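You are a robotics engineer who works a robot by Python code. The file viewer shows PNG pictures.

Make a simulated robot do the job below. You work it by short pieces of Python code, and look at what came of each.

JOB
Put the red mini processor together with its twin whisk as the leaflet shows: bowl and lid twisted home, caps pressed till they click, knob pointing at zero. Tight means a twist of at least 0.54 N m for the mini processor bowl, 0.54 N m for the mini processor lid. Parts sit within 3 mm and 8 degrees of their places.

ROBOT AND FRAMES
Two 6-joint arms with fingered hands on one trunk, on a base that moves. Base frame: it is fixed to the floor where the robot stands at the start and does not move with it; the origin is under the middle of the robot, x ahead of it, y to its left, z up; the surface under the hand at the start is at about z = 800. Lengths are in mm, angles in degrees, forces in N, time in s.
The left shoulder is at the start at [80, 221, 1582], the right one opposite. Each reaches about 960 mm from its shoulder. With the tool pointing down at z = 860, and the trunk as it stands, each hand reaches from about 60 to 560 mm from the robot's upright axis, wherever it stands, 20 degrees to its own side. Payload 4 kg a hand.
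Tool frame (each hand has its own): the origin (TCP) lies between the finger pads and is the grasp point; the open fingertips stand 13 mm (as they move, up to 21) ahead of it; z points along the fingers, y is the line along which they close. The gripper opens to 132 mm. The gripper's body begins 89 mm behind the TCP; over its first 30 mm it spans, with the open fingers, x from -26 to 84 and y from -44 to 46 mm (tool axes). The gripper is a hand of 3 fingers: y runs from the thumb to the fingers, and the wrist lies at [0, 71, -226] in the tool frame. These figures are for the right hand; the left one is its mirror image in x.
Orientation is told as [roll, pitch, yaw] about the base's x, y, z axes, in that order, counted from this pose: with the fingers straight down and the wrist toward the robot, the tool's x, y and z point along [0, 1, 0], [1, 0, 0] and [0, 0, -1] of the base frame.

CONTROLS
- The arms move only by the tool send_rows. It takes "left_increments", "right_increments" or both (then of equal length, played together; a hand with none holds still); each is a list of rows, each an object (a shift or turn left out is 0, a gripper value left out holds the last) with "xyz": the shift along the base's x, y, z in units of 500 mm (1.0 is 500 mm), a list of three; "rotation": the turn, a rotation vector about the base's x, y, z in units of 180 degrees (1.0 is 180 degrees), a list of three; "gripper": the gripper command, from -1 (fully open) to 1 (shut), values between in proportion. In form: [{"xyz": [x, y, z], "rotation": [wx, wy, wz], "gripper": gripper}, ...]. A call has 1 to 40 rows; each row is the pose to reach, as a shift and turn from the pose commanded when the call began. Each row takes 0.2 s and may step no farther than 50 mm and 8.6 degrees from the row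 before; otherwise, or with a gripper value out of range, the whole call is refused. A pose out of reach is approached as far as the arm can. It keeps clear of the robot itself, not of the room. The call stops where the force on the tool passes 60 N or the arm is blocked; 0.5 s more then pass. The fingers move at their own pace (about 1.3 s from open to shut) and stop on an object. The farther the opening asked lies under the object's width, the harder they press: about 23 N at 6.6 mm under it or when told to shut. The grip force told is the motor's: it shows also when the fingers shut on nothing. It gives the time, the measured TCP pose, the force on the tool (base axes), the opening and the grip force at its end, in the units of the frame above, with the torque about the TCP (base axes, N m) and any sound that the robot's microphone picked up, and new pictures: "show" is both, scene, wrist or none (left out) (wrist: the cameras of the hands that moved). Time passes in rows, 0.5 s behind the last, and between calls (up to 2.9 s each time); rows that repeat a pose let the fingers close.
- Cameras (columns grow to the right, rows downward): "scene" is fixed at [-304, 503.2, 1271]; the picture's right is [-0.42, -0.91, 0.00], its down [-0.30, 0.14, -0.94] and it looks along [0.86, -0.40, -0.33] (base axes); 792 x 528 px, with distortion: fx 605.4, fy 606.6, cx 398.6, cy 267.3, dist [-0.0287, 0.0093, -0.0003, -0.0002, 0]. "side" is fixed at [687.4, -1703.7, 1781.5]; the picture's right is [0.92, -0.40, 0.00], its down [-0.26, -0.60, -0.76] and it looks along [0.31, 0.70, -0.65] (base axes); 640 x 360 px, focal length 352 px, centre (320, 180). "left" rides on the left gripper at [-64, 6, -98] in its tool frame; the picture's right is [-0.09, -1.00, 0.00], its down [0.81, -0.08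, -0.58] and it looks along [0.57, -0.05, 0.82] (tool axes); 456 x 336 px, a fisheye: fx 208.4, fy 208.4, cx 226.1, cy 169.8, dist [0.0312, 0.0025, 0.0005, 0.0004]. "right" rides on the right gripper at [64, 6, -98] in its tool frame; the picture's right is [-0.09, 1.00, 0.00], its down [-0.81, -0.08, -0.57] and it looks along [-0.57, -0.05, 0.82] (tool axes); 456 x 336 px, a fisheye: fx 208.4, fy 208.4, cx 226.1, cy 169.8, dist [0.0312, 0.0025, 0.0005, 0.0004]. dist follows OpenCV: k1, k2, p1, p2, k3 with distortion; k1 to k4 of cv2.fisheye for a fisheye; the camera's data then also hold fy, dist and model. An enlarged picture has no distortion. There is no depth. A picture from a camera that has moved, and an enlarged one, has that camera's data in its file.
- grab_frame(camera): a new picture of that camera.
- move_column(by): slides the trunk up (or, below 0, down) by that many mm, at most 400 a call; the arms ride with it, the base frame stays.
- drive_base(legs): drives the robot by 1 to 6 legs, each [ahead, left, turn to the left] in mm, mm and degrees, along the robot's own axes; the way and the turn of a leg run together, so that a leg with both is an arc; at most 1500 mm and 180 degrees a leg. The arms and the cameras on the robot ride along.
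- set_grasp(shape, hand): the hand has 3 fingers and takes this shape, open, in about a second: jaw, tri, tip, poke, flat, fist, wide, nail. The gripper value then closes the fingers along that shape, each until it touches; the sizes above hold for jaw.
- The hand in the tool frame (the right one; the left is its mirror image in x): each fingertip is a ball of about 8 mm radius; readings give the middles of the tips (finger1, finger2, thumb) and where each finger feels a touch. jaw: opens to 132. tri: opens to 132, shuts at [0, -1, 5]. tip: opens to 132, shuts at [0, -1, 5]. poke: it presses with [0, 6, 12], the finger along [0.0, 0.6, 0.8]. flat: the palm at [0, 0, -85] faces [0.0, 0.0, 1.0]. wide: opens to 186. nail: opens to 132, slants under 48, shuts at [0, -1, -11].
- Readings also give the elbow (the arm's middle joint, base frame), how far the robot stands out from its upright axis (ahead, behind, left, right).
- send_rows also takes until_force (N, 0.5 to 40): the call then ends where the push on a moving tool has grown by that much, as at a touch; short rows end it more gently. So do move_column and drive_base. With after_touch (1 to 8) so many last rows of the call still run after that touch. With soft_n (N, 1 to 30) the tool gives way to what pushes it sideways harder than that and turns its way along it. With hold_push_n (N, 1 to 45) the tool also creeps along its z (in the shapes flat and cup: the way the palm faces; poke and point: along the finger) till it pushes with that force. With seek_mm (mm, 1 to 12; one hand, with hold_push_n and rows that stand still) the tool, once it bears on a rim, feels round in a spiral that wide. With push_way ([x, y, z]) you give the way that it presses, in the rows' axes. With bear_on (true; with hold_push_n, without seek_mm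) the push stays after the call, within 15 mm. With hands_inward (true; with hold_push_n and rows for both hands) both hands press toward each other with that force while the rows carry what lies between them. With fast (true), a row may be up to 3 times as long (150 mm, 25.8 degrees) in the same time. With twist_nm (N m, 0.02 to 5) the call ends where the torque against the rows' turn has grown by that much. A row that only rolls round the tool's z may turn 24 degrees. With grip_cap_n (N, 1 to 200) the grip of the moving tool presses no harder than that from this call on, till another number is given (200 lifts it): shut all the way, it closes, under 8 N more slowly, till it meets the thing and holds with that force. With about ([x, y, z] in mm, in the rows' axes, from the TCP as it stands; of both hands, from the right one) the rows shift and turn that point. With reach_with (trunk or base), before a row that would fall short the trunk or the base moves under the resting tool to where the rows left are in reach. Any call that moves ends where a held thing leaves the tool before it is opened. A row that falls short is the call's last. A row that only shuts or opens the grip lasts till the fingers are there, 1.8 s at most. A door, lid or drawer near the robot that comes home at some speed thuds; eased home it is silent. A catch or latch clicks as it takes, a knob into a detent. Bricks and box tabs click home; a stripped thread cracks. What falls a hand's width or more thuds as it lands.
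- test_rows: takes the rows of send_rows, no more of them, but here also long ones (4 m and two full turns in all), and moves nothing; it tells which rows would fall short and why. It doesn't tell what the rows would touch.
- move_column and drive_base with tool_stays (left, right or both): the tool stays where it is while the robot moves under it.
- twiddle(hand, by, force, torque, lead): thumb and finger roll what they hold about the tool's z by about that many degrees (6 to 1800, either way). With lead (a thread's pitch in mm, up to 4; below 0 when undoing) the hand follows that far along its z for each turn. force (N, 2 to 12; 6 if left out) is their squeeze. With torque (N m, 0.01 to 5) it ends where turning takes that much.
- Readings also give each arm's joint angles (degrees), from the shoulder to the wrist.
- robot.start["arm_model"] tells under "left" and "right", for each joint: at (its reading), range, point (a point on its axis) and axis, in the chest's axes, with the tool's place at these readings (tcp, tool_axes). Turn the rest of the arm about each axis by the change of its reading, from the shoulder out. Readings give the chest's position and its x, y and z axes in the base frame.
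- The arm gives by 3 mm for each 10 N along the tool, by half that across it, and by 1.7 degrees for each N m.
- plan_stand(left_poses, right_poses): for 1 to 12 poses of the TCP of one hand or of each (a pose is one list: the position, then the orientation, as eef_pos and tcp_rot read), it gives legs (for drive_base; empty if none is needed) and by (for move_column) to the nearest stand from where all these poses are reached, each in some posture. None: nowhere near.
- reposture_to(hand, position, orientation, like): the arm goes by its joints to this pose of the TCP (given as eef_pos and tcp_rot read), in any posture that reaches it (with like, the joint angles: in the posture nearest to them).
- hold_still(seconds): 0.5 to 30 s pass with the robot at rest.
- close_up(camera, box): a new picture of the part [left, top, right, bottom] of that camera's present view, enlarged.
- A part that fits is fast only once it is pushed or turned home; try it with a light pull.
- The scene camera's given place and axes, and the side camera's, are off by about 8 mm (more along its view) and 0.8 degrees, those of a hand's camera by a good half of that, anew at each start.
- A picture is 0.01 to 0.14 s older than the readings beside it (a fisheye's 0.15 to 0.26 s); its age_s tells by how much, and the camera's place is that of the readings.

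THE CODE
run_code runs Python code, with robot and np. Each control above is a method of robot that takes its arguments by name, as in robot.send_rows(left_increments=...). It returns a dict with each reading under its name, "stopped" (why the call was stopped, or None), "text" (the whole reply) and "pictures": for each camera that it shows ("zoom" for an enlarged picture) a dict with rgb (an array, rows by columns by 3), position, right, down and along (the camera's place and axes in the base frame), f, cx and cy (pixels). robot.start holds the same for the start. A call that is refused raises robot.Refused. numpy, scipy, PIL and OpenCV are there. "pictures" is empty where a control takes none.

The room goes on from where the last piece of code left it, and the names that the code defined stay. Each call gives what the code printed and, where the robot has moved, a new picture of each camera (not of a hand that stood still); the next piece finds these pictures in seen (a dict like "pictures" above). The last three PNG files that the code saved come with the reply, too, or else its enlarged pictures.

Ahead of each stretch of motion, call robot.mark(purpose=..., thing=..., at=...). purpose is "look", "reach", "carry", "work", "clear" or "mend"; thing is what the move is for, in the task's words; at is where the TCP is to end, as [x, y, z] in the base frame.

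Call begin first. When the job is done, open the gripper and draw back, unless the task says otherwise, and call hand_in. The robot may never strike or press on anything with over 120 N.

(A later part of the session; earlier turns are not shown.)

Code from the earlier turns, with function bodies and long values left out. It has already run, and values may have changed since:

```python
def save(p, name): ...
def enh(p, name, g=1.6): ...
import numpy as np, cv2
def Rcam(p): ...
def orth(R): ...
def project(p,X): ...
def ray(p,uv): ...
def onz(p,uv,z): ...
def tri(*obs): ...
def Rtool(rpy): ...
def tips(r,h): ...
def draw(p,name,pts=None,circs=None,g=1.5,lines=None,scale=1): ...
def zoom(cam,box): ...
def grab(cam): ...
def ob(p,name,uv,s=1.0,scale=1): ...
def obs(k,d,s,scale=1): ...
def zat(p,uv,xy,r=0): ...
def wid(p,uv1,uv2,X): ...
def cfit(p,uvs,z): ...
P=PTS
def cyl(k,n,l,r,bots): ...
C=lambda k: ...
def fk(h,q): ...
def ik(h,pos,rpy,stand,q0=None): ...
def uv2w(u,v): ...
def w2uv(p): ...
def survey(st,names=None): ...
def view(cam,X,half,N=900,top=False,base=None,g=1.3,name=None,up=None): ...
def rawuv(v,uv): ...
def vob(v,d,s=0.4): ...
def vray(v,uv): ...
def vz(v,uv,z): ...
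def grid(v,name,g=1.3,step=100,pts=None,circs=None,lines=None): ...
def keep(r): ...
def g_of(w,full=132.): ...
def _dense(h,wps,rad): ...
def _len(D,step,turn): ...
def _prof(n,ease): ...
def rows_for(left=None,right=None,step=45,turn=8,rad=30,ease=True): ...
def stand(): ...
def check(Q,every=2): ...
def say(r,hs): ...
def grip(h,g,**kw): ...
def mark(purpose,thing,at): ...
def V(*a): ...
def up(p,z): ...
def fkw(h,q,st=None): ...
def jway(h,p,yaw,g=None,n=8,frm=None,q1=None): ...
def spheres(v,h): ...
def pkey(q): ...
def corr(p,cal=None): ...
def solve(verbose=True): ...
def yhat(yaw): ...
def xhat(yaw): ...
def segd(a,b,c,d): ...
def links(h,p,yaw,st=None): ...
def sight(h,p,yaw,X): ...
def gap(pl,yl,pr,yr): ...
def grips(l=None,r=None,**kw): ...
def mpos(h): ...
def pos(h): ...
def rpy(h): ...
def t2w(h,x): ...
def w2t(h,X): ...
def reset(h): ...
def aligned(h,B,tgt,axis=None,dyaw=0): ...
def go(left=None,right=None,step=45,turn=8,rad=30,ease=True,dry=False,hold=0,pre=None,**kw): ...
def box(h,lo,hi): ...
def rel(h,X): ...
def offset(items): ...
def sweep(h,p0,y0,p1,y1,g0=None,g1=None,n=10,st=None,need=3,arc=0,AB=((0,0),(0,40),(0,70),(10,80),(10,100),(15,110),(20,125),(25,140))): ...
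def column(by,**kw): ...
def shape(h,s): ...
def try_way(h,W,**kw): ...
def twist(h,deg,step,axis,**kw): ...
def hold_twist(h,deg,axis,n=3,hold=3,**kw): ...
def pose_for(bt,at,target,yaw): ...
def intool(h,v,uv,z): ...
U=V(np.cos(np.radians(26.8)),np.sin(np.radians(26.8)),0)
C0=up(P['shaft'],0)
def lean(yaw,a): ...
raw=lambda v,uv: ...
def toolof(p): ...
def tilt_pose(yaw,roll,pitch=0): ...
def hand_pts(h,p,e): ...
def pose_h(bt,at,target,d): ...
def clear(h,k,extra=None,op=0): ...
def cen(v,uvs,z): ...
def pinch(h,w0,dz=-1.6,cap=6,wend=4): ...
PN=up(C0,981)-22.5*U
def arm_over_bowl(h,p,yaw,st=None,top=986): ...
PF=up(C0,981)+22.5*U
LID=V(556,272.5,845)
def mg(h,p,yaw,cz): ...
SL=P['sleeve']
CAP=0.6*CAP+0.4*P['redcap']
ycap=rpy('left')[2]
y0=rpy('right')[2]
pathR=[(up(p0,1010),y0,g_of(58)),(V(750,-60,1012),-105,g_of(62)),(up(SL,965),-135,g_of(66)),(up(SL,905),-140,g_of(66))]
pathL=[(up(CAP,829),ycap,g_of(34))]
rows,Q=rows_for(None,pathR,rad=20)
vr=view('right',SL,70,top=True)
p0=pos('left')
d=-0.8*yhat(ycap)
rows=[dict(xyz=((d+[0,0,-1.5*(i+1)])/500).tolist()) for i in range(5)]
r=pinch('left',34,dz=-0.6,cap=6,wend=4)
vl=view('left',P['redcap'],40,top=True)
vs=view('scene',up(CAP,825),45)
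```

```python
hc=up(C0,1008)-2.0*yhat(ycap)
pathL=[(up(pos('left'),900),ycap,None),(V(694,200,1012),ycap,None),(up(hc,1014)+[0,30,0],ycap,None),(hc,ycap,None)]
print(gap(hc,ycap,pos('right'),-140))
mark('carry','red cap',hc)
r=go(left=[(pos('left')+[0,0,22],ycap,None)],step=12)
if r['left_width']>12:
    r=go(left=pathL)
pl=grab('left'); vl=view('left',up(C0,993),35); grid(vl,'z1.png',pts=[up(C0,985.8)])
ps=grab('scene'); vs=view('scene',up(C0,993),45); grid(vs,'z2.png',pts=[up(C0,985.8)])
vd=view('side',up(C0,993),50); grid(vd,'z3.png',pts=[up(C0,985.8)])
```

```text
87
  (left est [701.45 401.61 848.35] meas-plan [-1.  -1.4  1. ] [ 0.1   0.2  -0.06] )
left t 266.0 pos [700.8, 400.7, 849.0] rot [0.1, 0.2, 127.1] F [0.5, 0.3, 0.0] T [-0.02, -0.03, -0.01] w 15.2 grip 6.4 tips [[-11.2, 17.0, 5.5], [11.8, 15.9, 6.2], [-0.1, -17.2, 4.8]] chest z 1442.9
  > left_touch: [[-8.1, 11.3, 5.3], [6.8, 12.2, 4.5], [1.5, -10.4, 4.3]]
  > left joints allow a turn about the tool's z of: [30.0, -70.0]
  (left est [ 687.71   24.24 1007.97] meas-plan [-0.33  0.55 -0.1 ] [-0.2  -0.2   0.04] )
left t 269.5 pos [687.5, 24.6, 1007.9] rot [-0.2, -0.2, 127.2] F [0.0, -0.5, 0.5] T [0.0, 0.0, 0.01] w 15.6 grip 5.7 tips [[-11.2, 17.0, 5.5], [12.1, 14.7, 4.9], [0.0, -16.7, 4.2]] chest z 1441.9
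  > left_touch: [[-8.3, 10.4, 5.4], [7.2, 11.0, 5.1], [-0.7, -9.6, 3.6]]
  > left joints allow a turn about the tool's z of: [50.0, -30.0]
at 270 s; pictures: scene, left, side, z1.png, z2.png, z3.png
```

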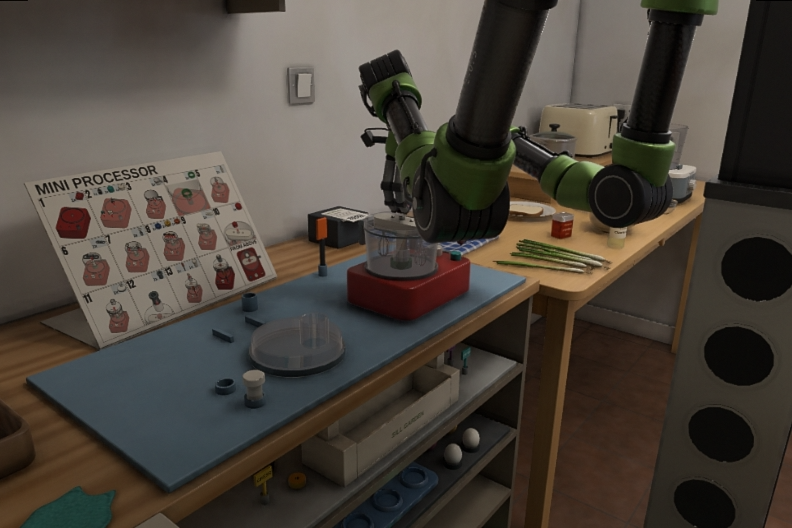

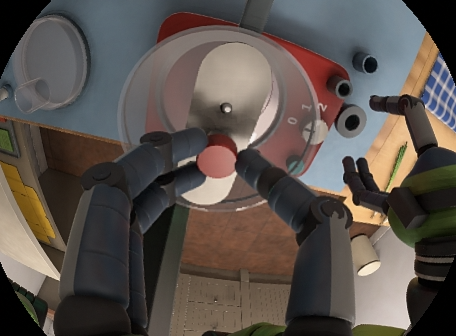

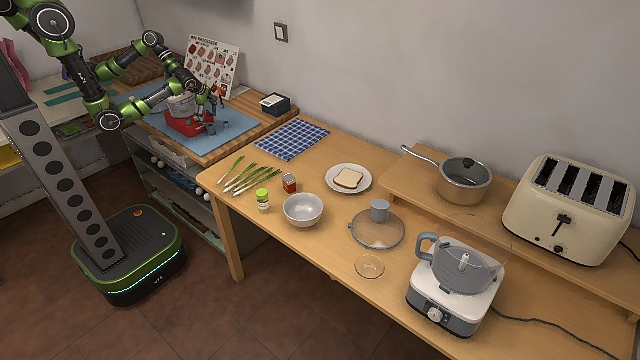

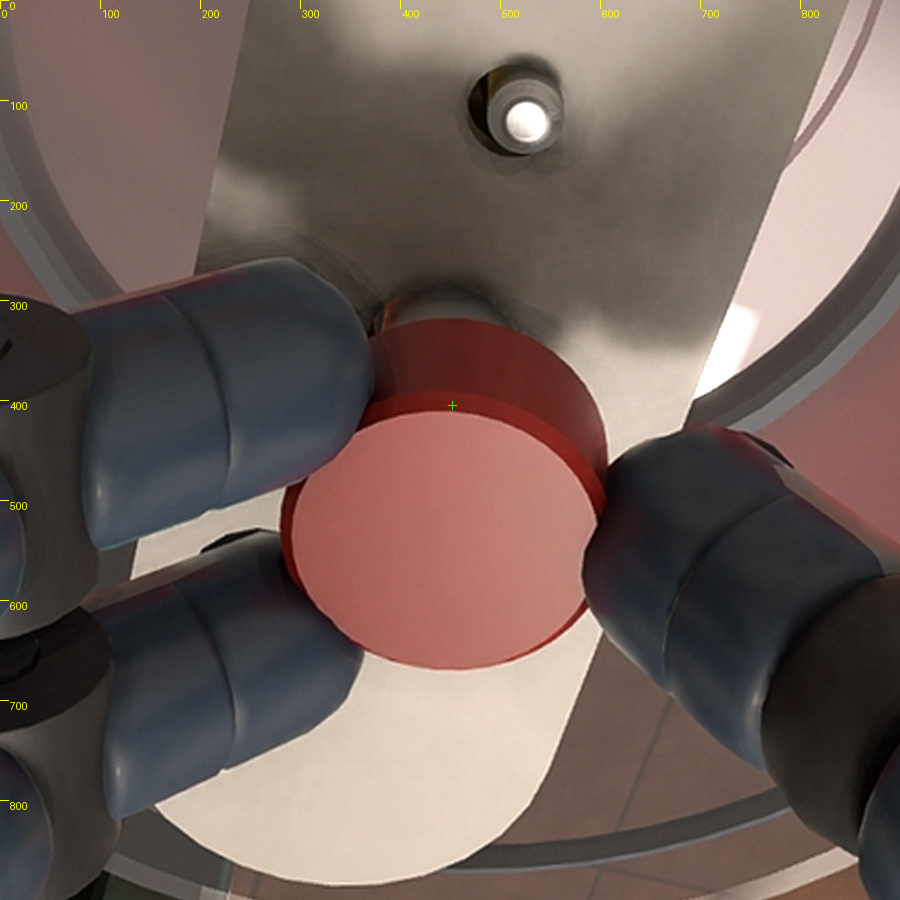

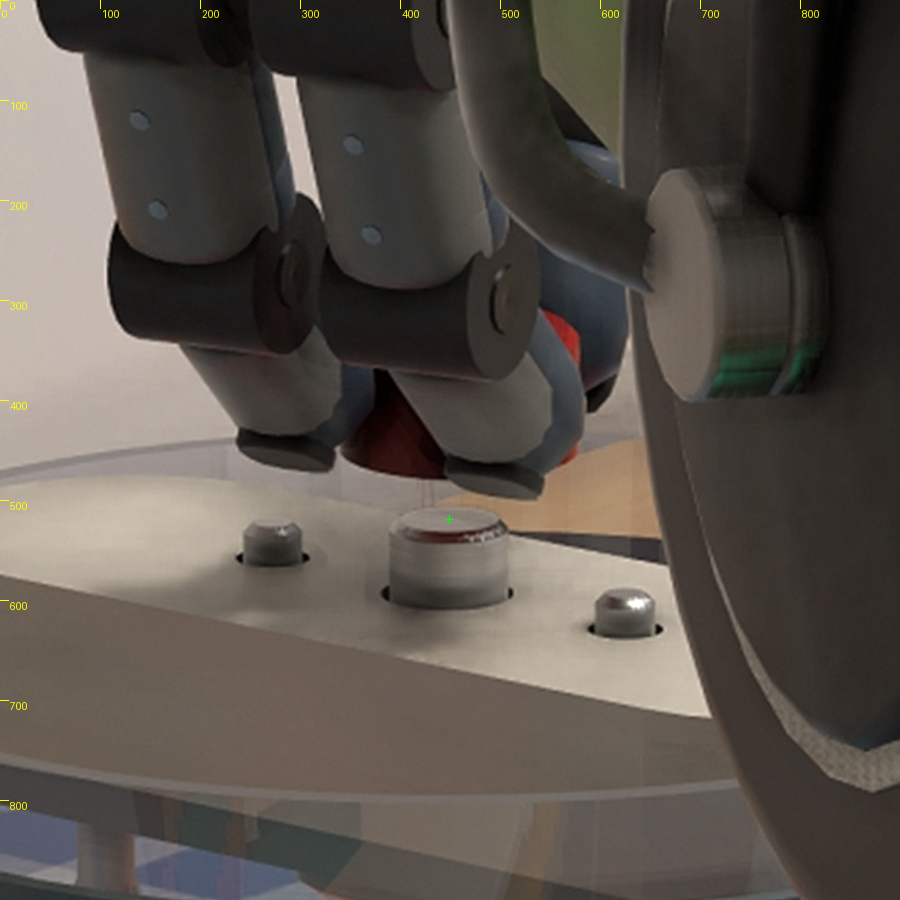

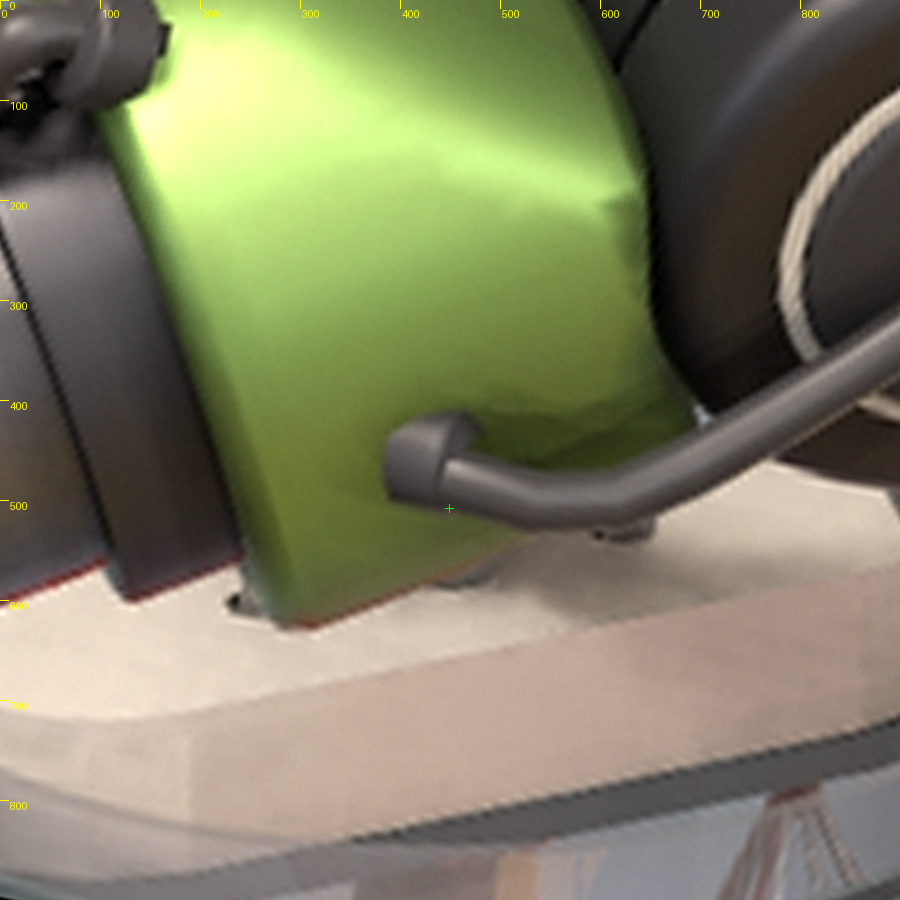

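```python
pf=vz(vl,(526,121),981); c0=pf-22.5*U; ct=vz(vl,(446,540),1004.3); print(pf,c0,ct,c0-ct)
print(zat(vs['raw'],rawuv(vs,(460,453))[0],C0[:2]))
uv0=vray(vl,(446,540))
d=offset([(vl,(446,540),(447,352),0.4,up(C0,990)),(vs,(460,453),(449,521),0.4,up(C0,990))])
grid(vl,'z1.png',pts=[up(c0,977.7),up(ct,992.5),ct],circs=[(up(c0,977.7),6.7),(up(ct,992.5),12),(ct,11)])
```

```text
[707.2   36.18 981.  ] [687.12  26.03 981.  ] [ 685.93   24.88 1004.3 ] [  1.19   1.15 -23.3 ]
992.6
shift [0.02 1.21] residuals [-0.  0.]
Traceback (most recent call last):
  File "code186", line 5, in <module>
    grid(vl,'z1.png',pts=[up(c0,977.7),up(ct,992.5),ct],circs=[(up(c0,977.7),6.7),(up(ct,992.5),12),(ct,11)])
    ~~~~^^^^^^^^^^^^^^^^^^^^^^^^^^^^^^^^^^^^^^^^^^^^^^^^^^^^^^^^^^^^^^^^^^^^^^^^^^^^^^^^^^^^^^^^^^^^^^^^^^^^^
ValueError: setting an array element with a sequence. The requested array has an inhomogeneous shape after 1 dimensions. The detected shape was (2,) + inhomogeneous part.
at 270 s; pictures: none, as the robot has not moved
```

```python
p0=pos('left'); d=V(0.4,1.15,0); y=rpy('left')[2]
mark('carry','red cap',p0+d+[0,0,-15])
r=go(left=[(p0+d+[0,0,-3],y,None),(p0+d+[0,0,-18],y,None)],step=3,rad=1,until_force=4)
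print(r['stopped'])
pl=grab('left'); vl=view('left',up(C0,985),35); grid(vl,'z1.png',pts=[up(C0,985.8)])
ps=grab('scene'); vs=view('scene',up(C0,985),45); grid(vs,'z2.png',pts=[up(C0,985.8)])
```

```text
(left off plan by [-0.71 -0.29  3.43] [-0.1  -0.2   0.02] )
STOPPED: stopped in row 8 (left hand): the force on the tool changed by as much as was asked; the commanded pose now lies on the row's line, as far along as the tool got
left t 271.7 pos [687.4, 25.1, 993.4] rot [-0.1, -0.2, 127.2] F [0.2, -0.8, 1.4] T [0.01, -0.02, 0.01] w 16.7 grip 5.8 tips [[-11.2, 17.0, 5.5], [12.1, 14.7, 4.9], [0.0, -16.7, 4.2]] chest z 1441.8
  > left_touch: [[-8.4, 10.4, 4.7], [7.4, 11.6, 4.7], [-0.1, -10.2, 3.3]]
  > left joints allow a turn about the tool's z of: [50.0, -30.0]
  > stopped in row 8 (left hand): the force on the tool changed by as much as was asked; the commanded pose now lies on the row's line, as far along as the tool got
stopped in row 8 (left hand): the force on the tool changed by as much as was asked; the commanded pose now lies on the row's line, as far along as the tool got
at 272 s; pictures: scene, left, side, z1.png, z2.png
```

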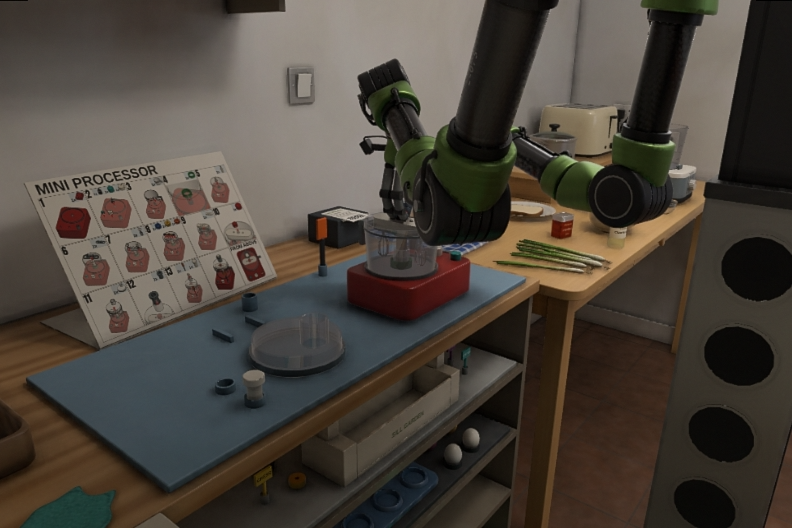

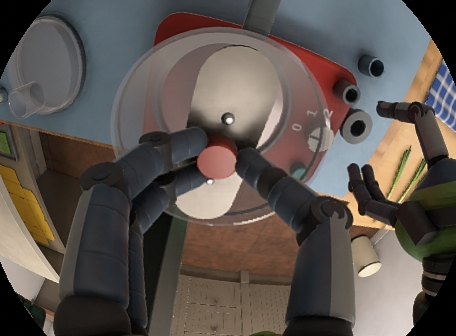

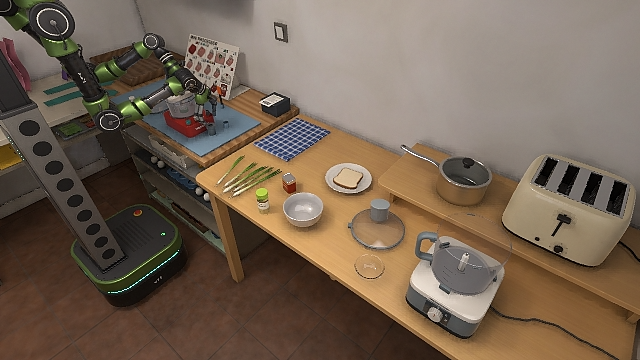

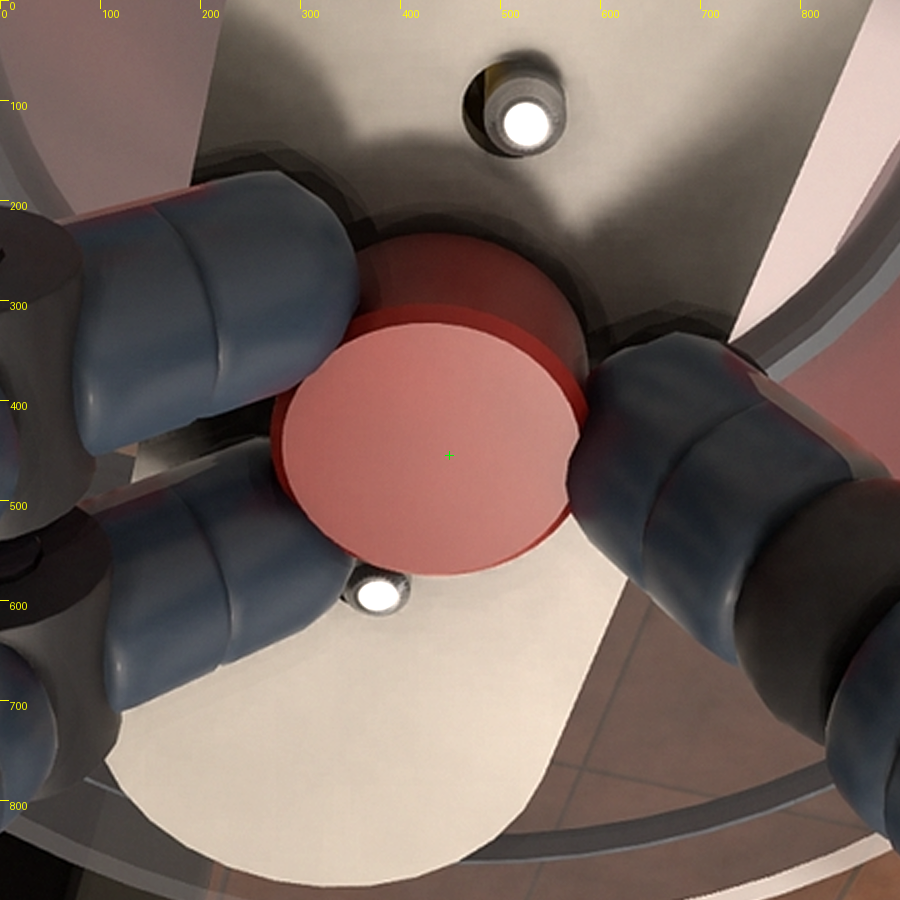

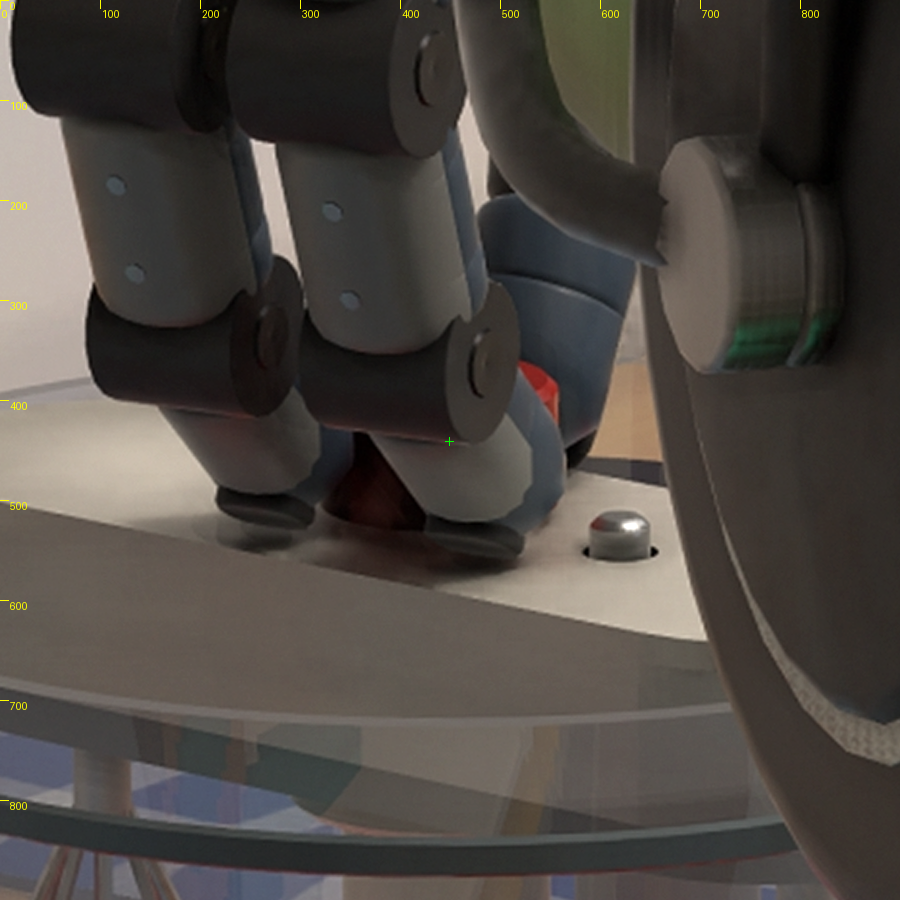

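```python
p0=pos('left'); y=rpy('left')[2]
pp=up(C0,1010)+10*yhat(y)
mark('work','red cap',up(pp,1004))
r=go(left=[(up(p0,1011),y,g_of(30)),(pp,y,g_of(1))],pre={'left':(g_of(30),0)},step=9,rad=2,hold=1,grip_cap_n=10)
pl=grab('left'); vl=view('left',up(C0,990),35); grid(vl,'z1.png',pts=[up(C0,990)])
ps=grab('scene'); vs=view('scene',up(C0,985),45); grid(vs,'z2.png',pts=[up(C0,990),up(C0,977.7)])
```

```text
(left est [ 681.04   33.78 1009.86] meas-plan [ 1.33  0.49 -0.4 ] [-0.1 -0.2  0. ] )
left t 274.8 pos [681.9, 34.1, 1009.6] rot [-0.1, -0.2, 127.2] F [-0.8, -0.5, 0.3] T [0.0, 0.0, -0.04] w 5.8 grip 0.1 tips [[-12.0, 10.7, 4.6], [11.9, 11.1, 5.5], [-0.3, -9.4, 4.6]] chest z 1441.9
  > left joints allow a turn about the tool's z of: [50.0, -30.0]
  > heard: snap
at 275 s; pictures: scene, left, side, z1.png, z2.png
```

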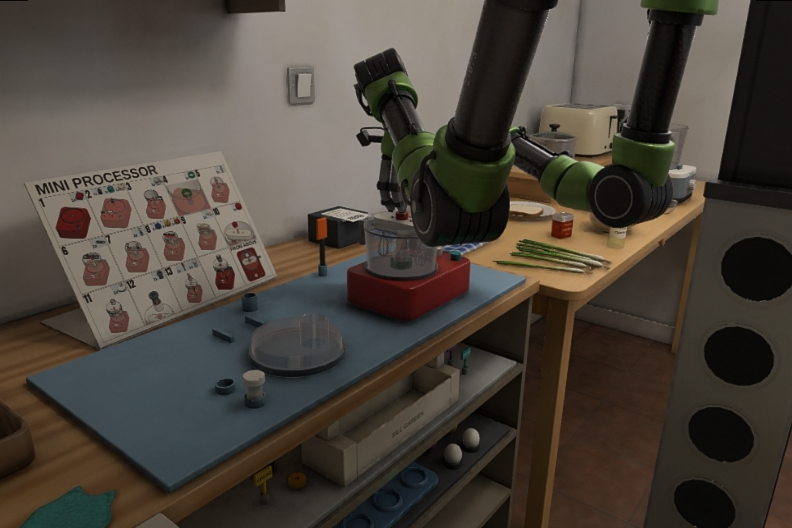

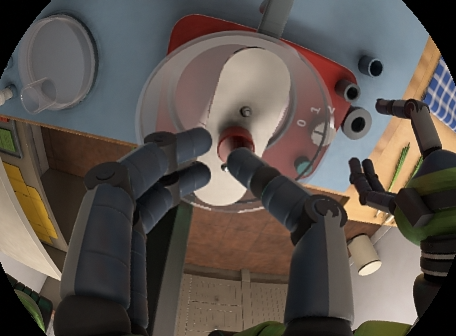

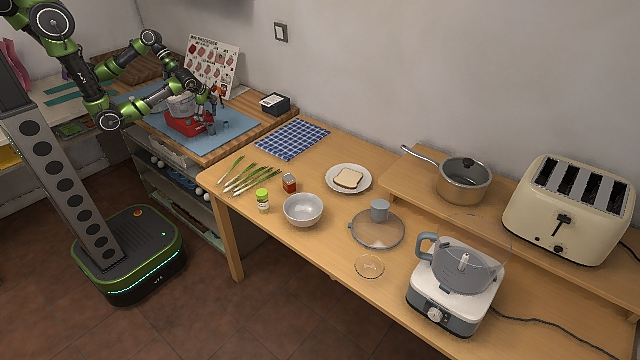

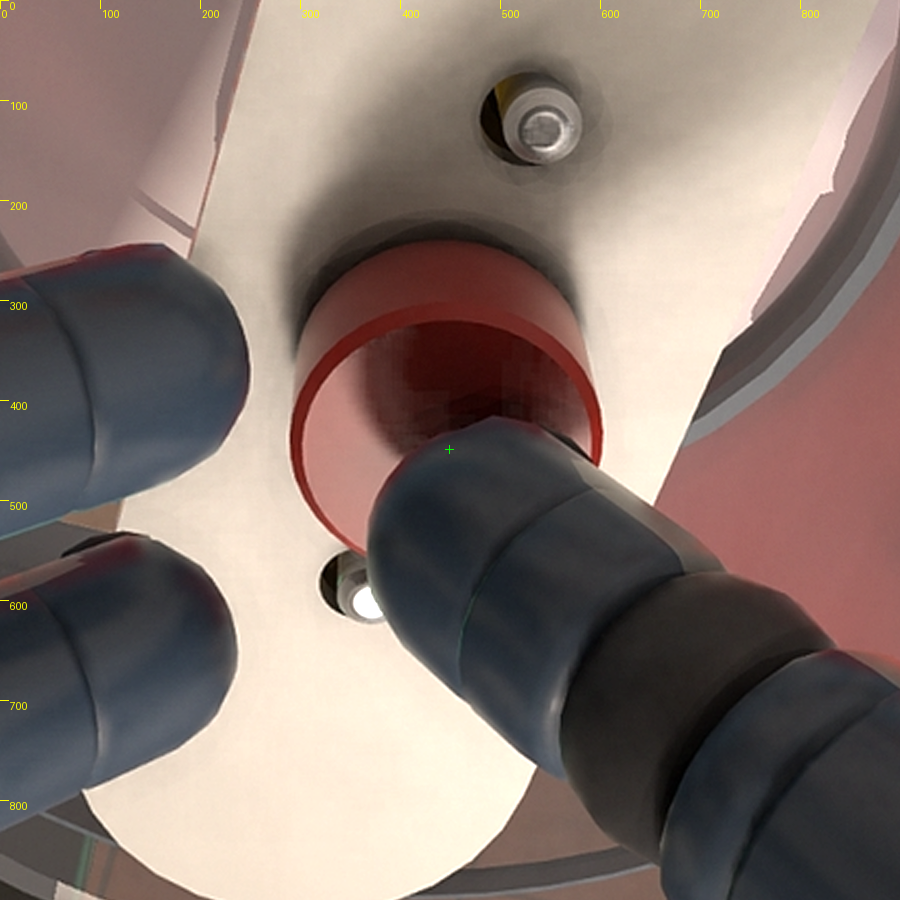

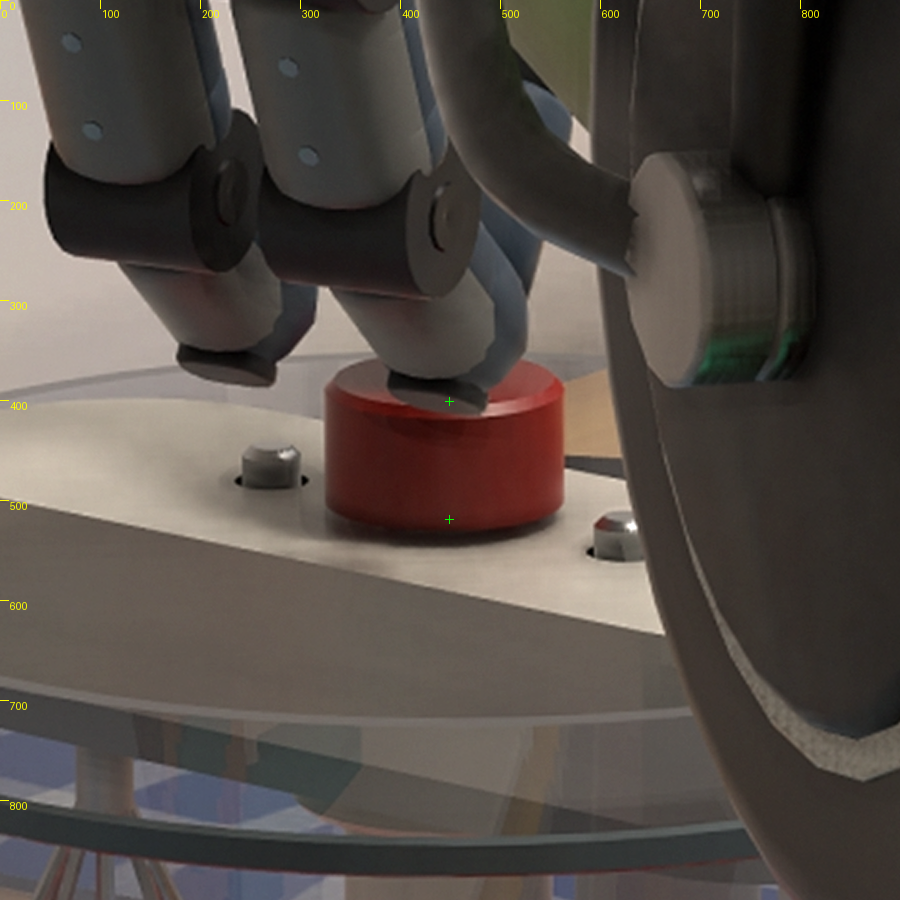

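```python
print(r['text'])
print(open('printed.txt').read()[-600:])
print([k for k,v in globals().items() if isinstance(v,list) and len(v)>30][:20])
import dis
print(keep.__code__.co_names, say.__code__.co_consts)
```

```text
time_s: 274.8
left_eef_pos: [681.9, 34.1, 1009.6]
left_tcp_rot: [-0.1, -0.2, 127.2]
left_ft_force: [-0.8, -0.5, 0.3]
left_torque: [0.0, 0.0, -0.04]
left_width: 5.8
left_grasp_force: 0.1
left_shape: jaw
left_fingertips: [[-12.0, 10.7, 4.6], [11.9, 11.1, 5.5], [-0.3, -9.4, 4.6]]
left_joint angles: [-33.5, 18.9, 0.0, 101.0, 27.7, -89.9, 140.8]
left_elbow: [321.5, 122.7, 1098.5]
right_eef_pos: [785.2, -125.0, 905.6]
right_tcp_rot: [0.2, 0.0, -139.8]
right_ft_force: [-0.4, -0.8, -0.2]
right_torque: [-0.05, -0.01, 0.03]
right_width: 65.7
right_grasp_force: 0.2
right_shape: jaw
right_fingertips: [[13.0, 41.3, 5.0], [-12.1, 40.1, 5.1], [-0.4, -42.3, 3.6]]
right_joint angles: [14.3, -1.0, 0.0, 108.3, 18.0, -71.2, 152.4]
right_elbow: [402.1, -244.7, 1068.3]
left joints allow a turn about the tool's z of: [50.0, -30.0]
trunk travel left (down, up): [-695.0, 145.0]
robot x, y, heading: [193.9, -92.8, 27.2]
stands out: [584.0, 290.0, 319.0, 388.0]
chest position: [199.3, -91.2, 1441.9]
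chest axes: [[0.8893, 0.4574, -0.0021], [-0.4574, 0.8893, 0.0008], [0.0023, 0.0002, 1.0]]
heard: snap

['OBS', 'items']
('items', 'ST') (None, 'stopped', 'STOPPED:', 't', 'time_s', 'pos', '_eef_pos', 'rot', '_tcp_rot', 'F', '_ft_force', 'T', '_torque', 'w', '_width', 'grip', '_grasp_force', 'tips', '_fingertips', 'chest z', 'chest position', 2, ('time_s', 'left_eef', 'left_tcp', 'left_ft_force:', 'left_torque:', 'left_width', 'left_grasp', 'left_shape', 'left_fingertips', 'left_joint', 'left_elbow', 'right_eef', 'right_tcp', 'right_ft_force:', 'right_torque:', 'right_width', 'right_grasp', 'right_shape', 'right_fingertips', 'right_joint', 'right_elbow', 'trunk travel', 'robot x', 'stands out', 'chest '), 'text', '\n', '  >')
at 275 s; pictures: none, as the robot has not moved
```

```python
d=2.0*yhat(y)
rows=[dict(xyz=((d+[0,0,-2.0-1.5*i])/500).tolist()) for i in range(9)]
r=keep(robot.send_rows(left_increments=rows,until_force=16)); reset('left'); say(r,['left'])
ps=grab('scene'); vs=view('scene',up(C0,985),45); grid(vs,'z2.png',pts=[up(C0,990),up(C0,977.7)])
```

```text
left t 276.8 pos [680.2, 36.0, 1003.2] rot [0.1, 0.4, 127.0] F [-0.9, -0.3, 14.0] T [-0.03, 0.05, -0.03] w 0.0 grip 9.9 tips [[-12.3, 5.8, 4.3], [11.5, 3.5, 4.5], [0.4, -1.1, 0.7]] chest z 1441.4
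  > left_touch: [-, -, [1.5, 0.4, 8.1]]
  > left joints allow a turn about the tool's z of: [50.0, -30.0]
at 277 s; pictures: scene, left, side, z2.png
```

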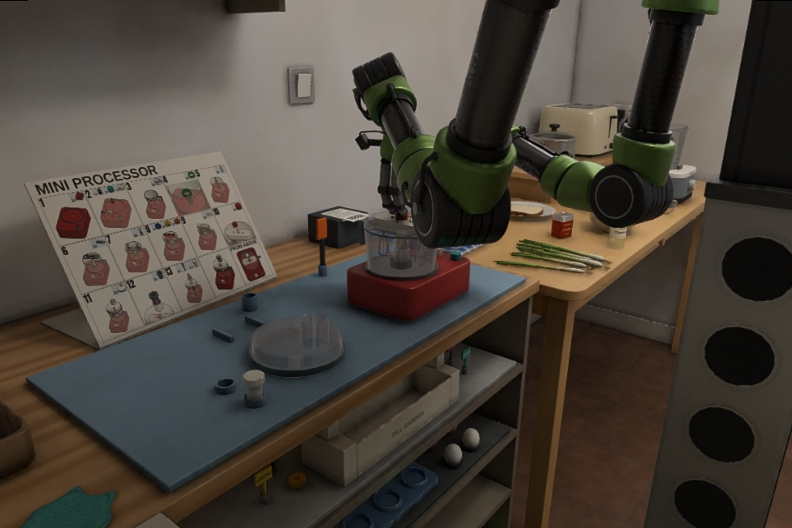

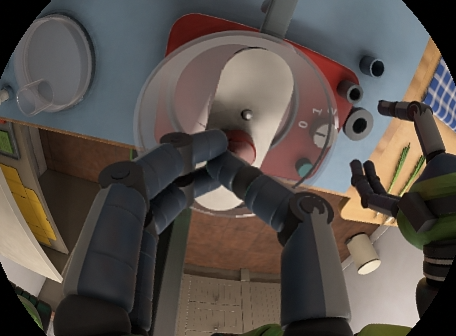

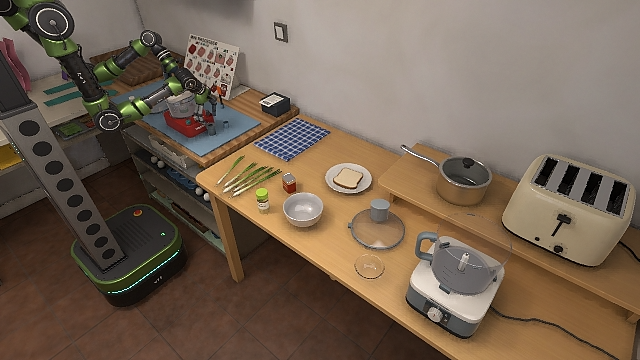

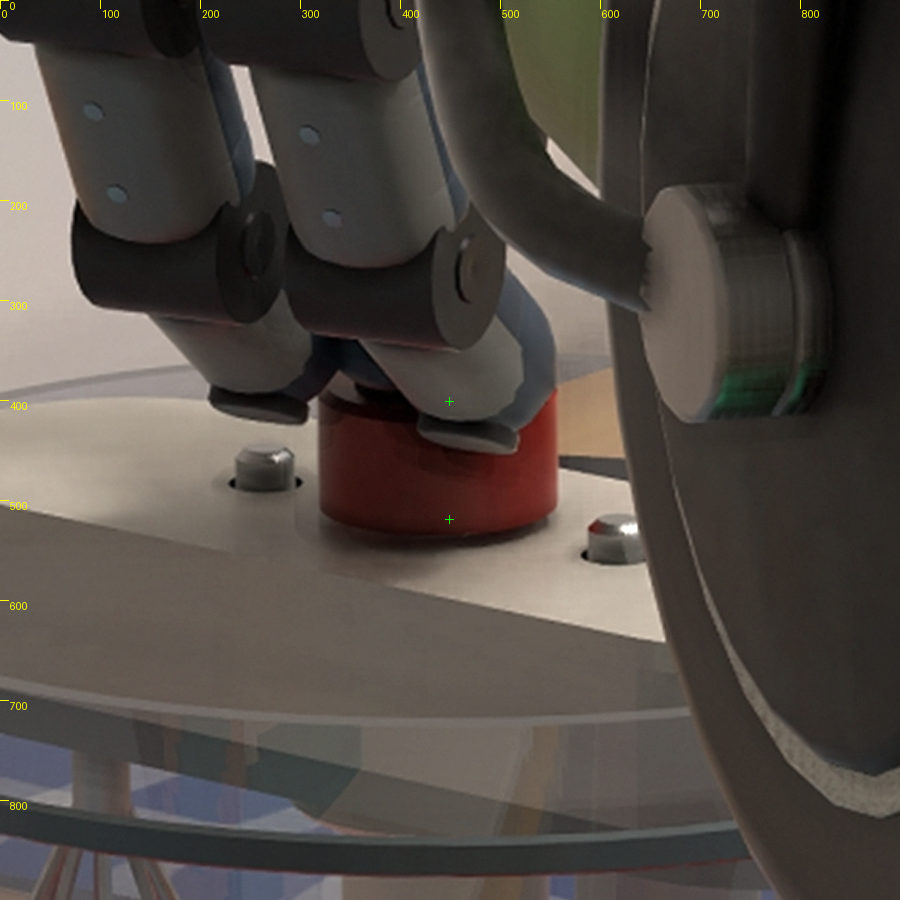

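```python
y=127.2
pc=up(C0,995)-2.0*yhat(y)+V(-0.2,0.6,0)
mark('work','red cap',pc)
p0=pos('left')
r=go(left=[(up(p0,1016),y,g_of(6)),(up(pc,1016),y,g_of(36))],step=9,rad=3,hold=1)
r=go(left=[(pc,y,g_of(36))],step=11,until_force=4)
r=grips(l=g_of(4),grip_cap_n=6)
ps=grab('scene'); vs=view('scene',up(C0,985),45); grid(vs,'z1.png',pts=[up(C0,990),up(C0,977.7)])
```

```text
(left off plan by [-0.53 -1.05 -6.6 ] [ 0.  -0.4 -0.1] )
left t 277.8 pos [687.1, 23.6, 1009.4] rot [0.0, -0.4, 127.1] F [0.0, 0.7, 0.5] T [0.03, 0.02, 0.0] w 37.3 grip 0.1 tips [[-11.8, 24.9, 5.6], [11.9, 26.7, 5.9], [-0.5, -27.7, 4.0]] chest z 1442.4
  > left joints allow a turn about the tool's z of: [50.0, -30.0]
  (left est [687.9   25.09 994.51] meas-plan [ 0.77  1.25 -1.4 ] [-0.2  0.   0.4] )
left t 278.9 pos [688.4, 25.9, 993.6] rot [-0.2, 0.0, 127.6] F [-0.7, 0.2, -0.5] T [0.03, 0.0, 0.0] w 36.4 grip 0.1 tips [[-12.0, 25.8, 5.3], [11.9, 26.7, 5.9], [0.0, -27.4, 4.3]] chest z 1442.5
  > left joints allow a turn about the tool's z of: [50.0, -30.0]
left t 280.3 pos [688.4, 26.0, 993.5] rot [-0.2, 0.1, 127.6] F [0.9, -0.4, -0.5] T [-0.03, 0.0, -0.03] w 17.2 grip 4.0 tips [[-12.5, 14.9, 5.4], [12.2, 14.1, 5.2], [-0.3, -19.0, 3.4]] chest z 1442.5
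  > left_mean force: [0.04, 0.19, 0.0]
  > left_touch: [[-7.0, 10.0, 4.4], [6.9, 10.2, 3.6], [-0.3, -10.8, 4.1]]
  > right_mean force: [0.0, 0.11, -0.09]
  > left joints allow a turn about the tool's z of: [50.0, -30.0]
at 280 s; pictures: scene, left, side, z1.png
```

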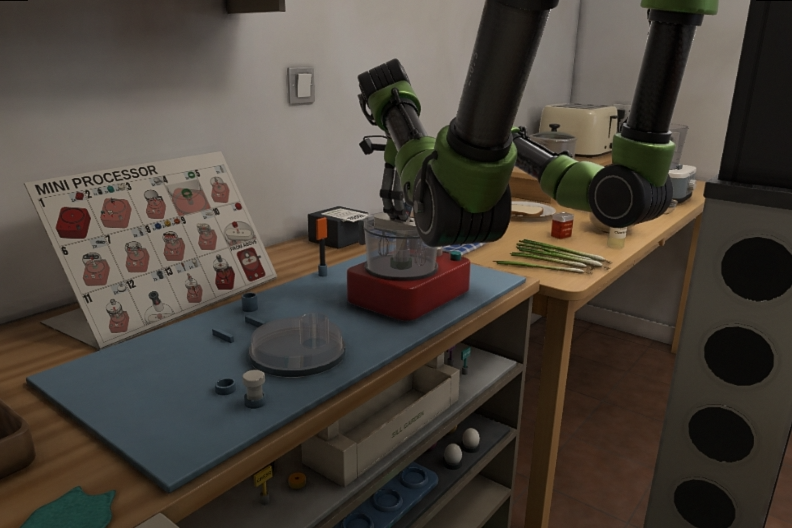

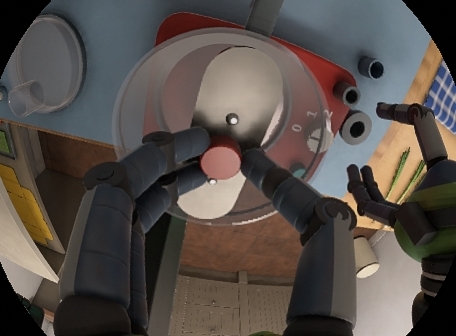

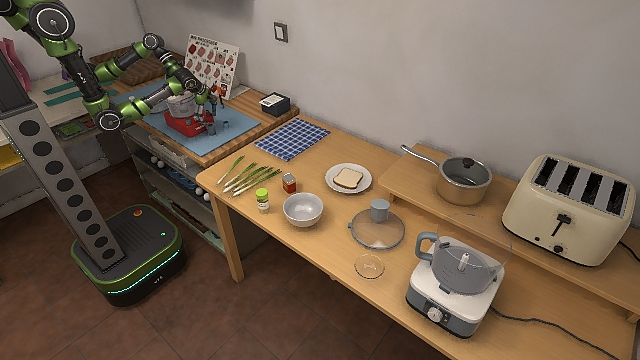

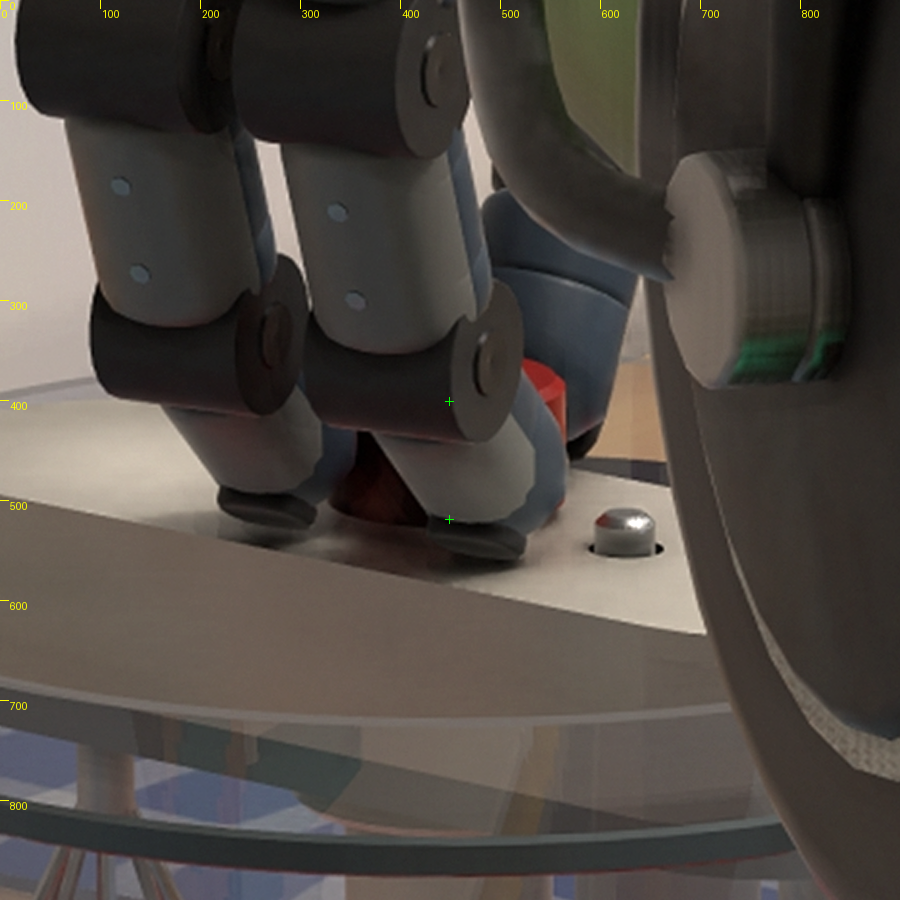

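```python
rows=[dict(xyz=[0,0,0.6*(i+1)/500]) for i in range(4)]; rows+=[rows[-1]]*2
r=keep(robot.send_rows(left_increments=rows,until_force=2.5)); reset('left'); say(r,['left'])
ps=grab('scene'); vs2=view('scene',up(C0,985),45); grid(vs2,'z1.png',pts=[up(C0,990),up(C0,977.7)])
```

```text
left t 281.7 pos [688.1, 23.3, 995.1] rot [-0.2, 0.1, 127.6] F [0.4, 0.5, -1.5] T [0.0, -0.01, 0.01] w 16.9 grip 5.2 tips [[-12.5, 14.9, 5.4], [12.2, 14.1, 5.2], [0.1, -18.5, 4.2]] chest z 1442.5
  > left_mean force: [0.19, 0.62, -0.53]
  > left_touch: [[-7.9, 10.4, 5.2], [7.0, 9.7, 5.1], [0.0, -10.3, 3.9]]
  > right_mean force: [-0.1, -0.05, -0.29]
  > left joints allow a turn about the tool's z of: [50.0, -30.0]
at 282 s; pictures: scene, side, z1.png
```

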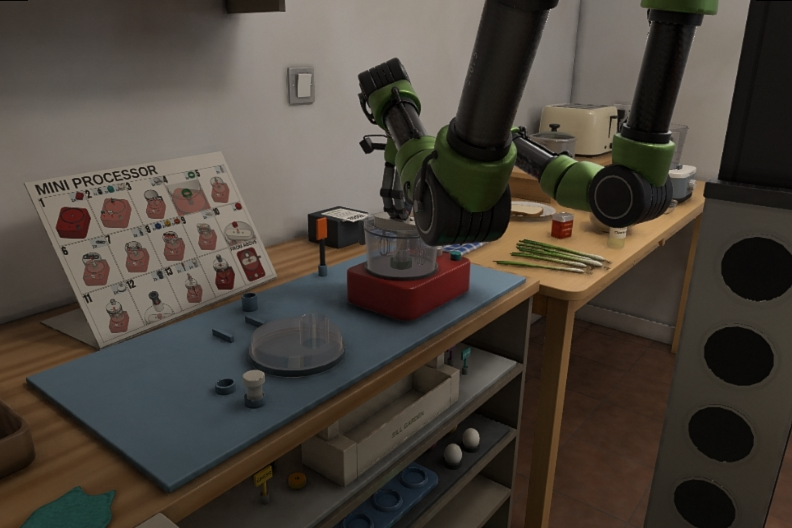

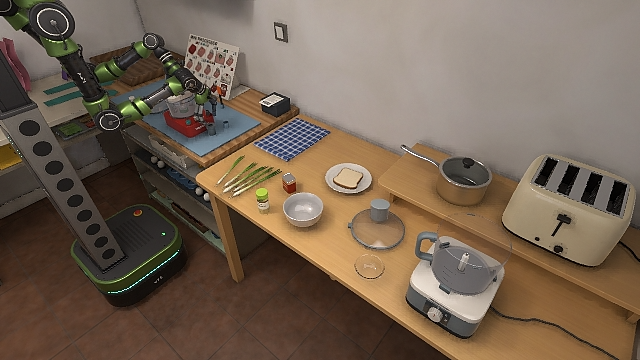

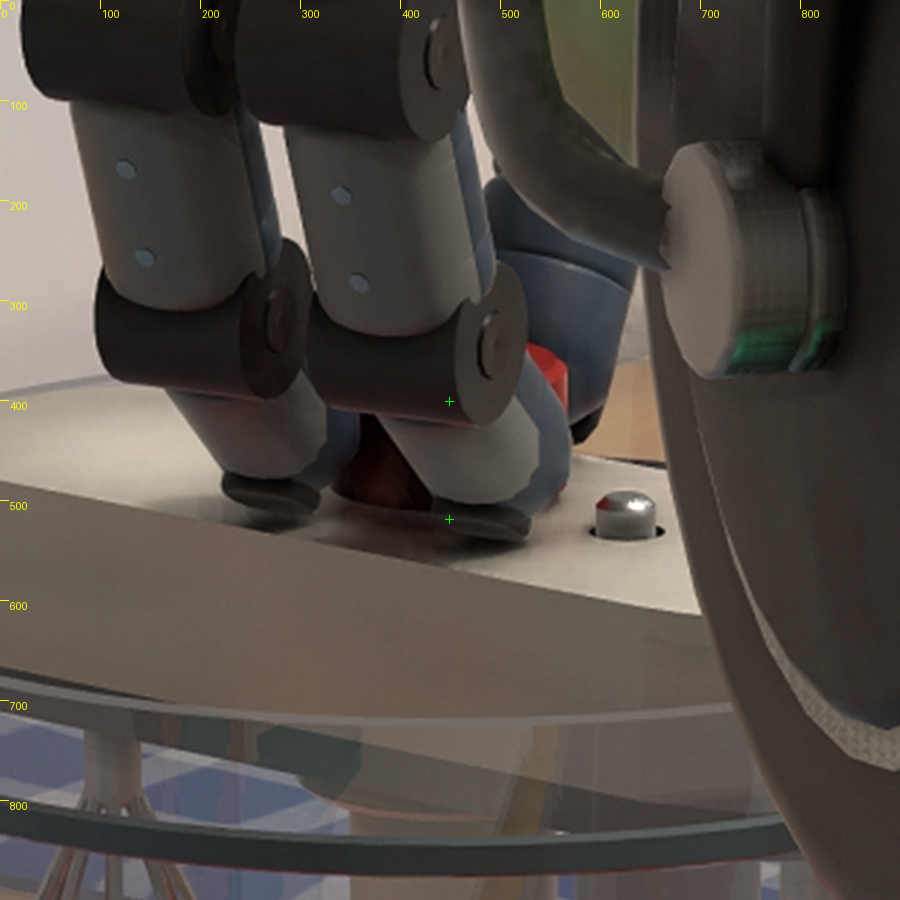

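```python
va=view('scene',up(C0,925),55); grid(va,'z1.png',pts=[up(C0,z) for z in (900,920,940)])
vb=view('right',up(C0,925),55); grid(vb,'z2.png',pts=[up(C0,z) for z in (900,920,940)])
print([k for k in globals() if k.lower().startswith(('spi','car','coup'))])
```

```text
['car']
at 282 s; pictures: z1.png, z2.png
```

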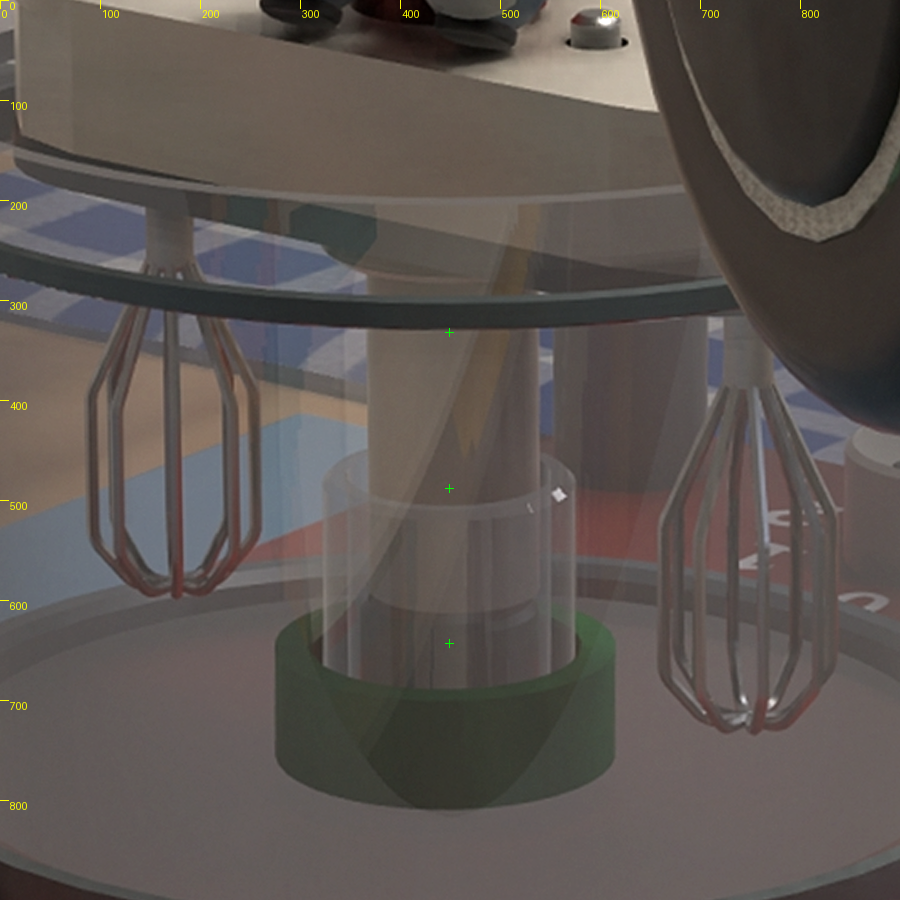

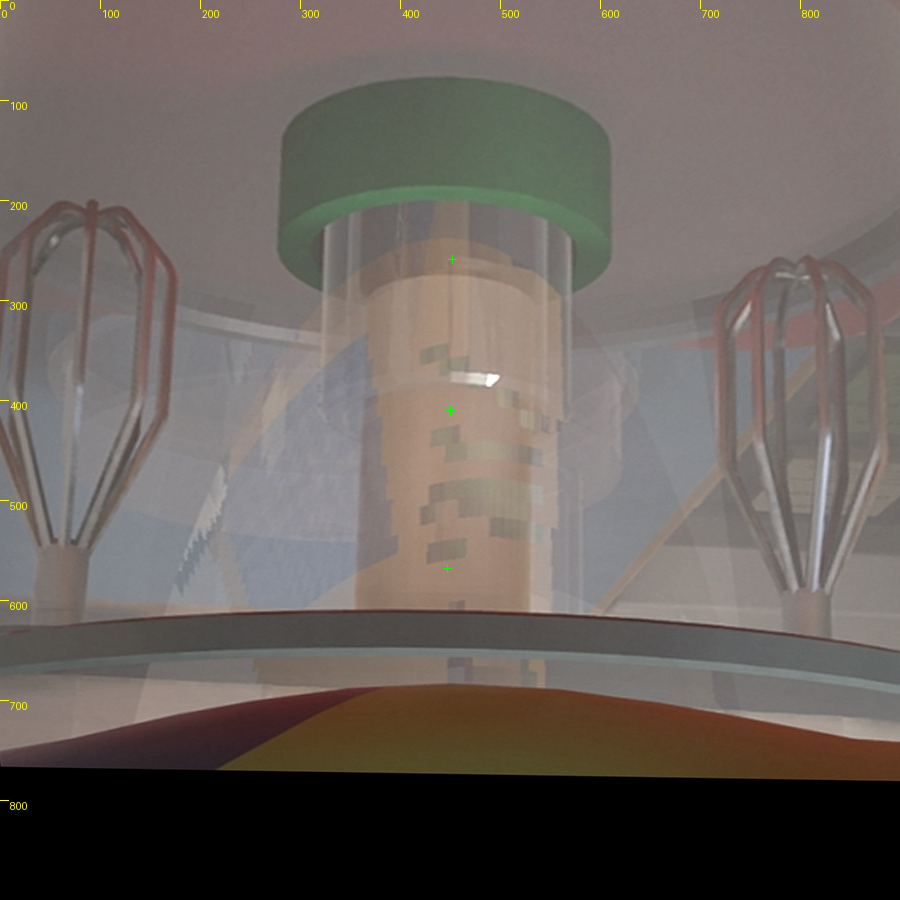

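```python
pl=grab('left')
v1=view('left',up(LID,845),110,top=True); grid(v1,'z1.png',pts=[LID])
v2=view('scene',up(LID,845),100); grid(v2,'z2.png',pts=[LID,up(LID,811.5)])
v3=view('scene',V(800,330,880),170); grid(v3,'z3.png')
```

```text
at 282 s; pictures: z1.png, z2.png, z3.png
```

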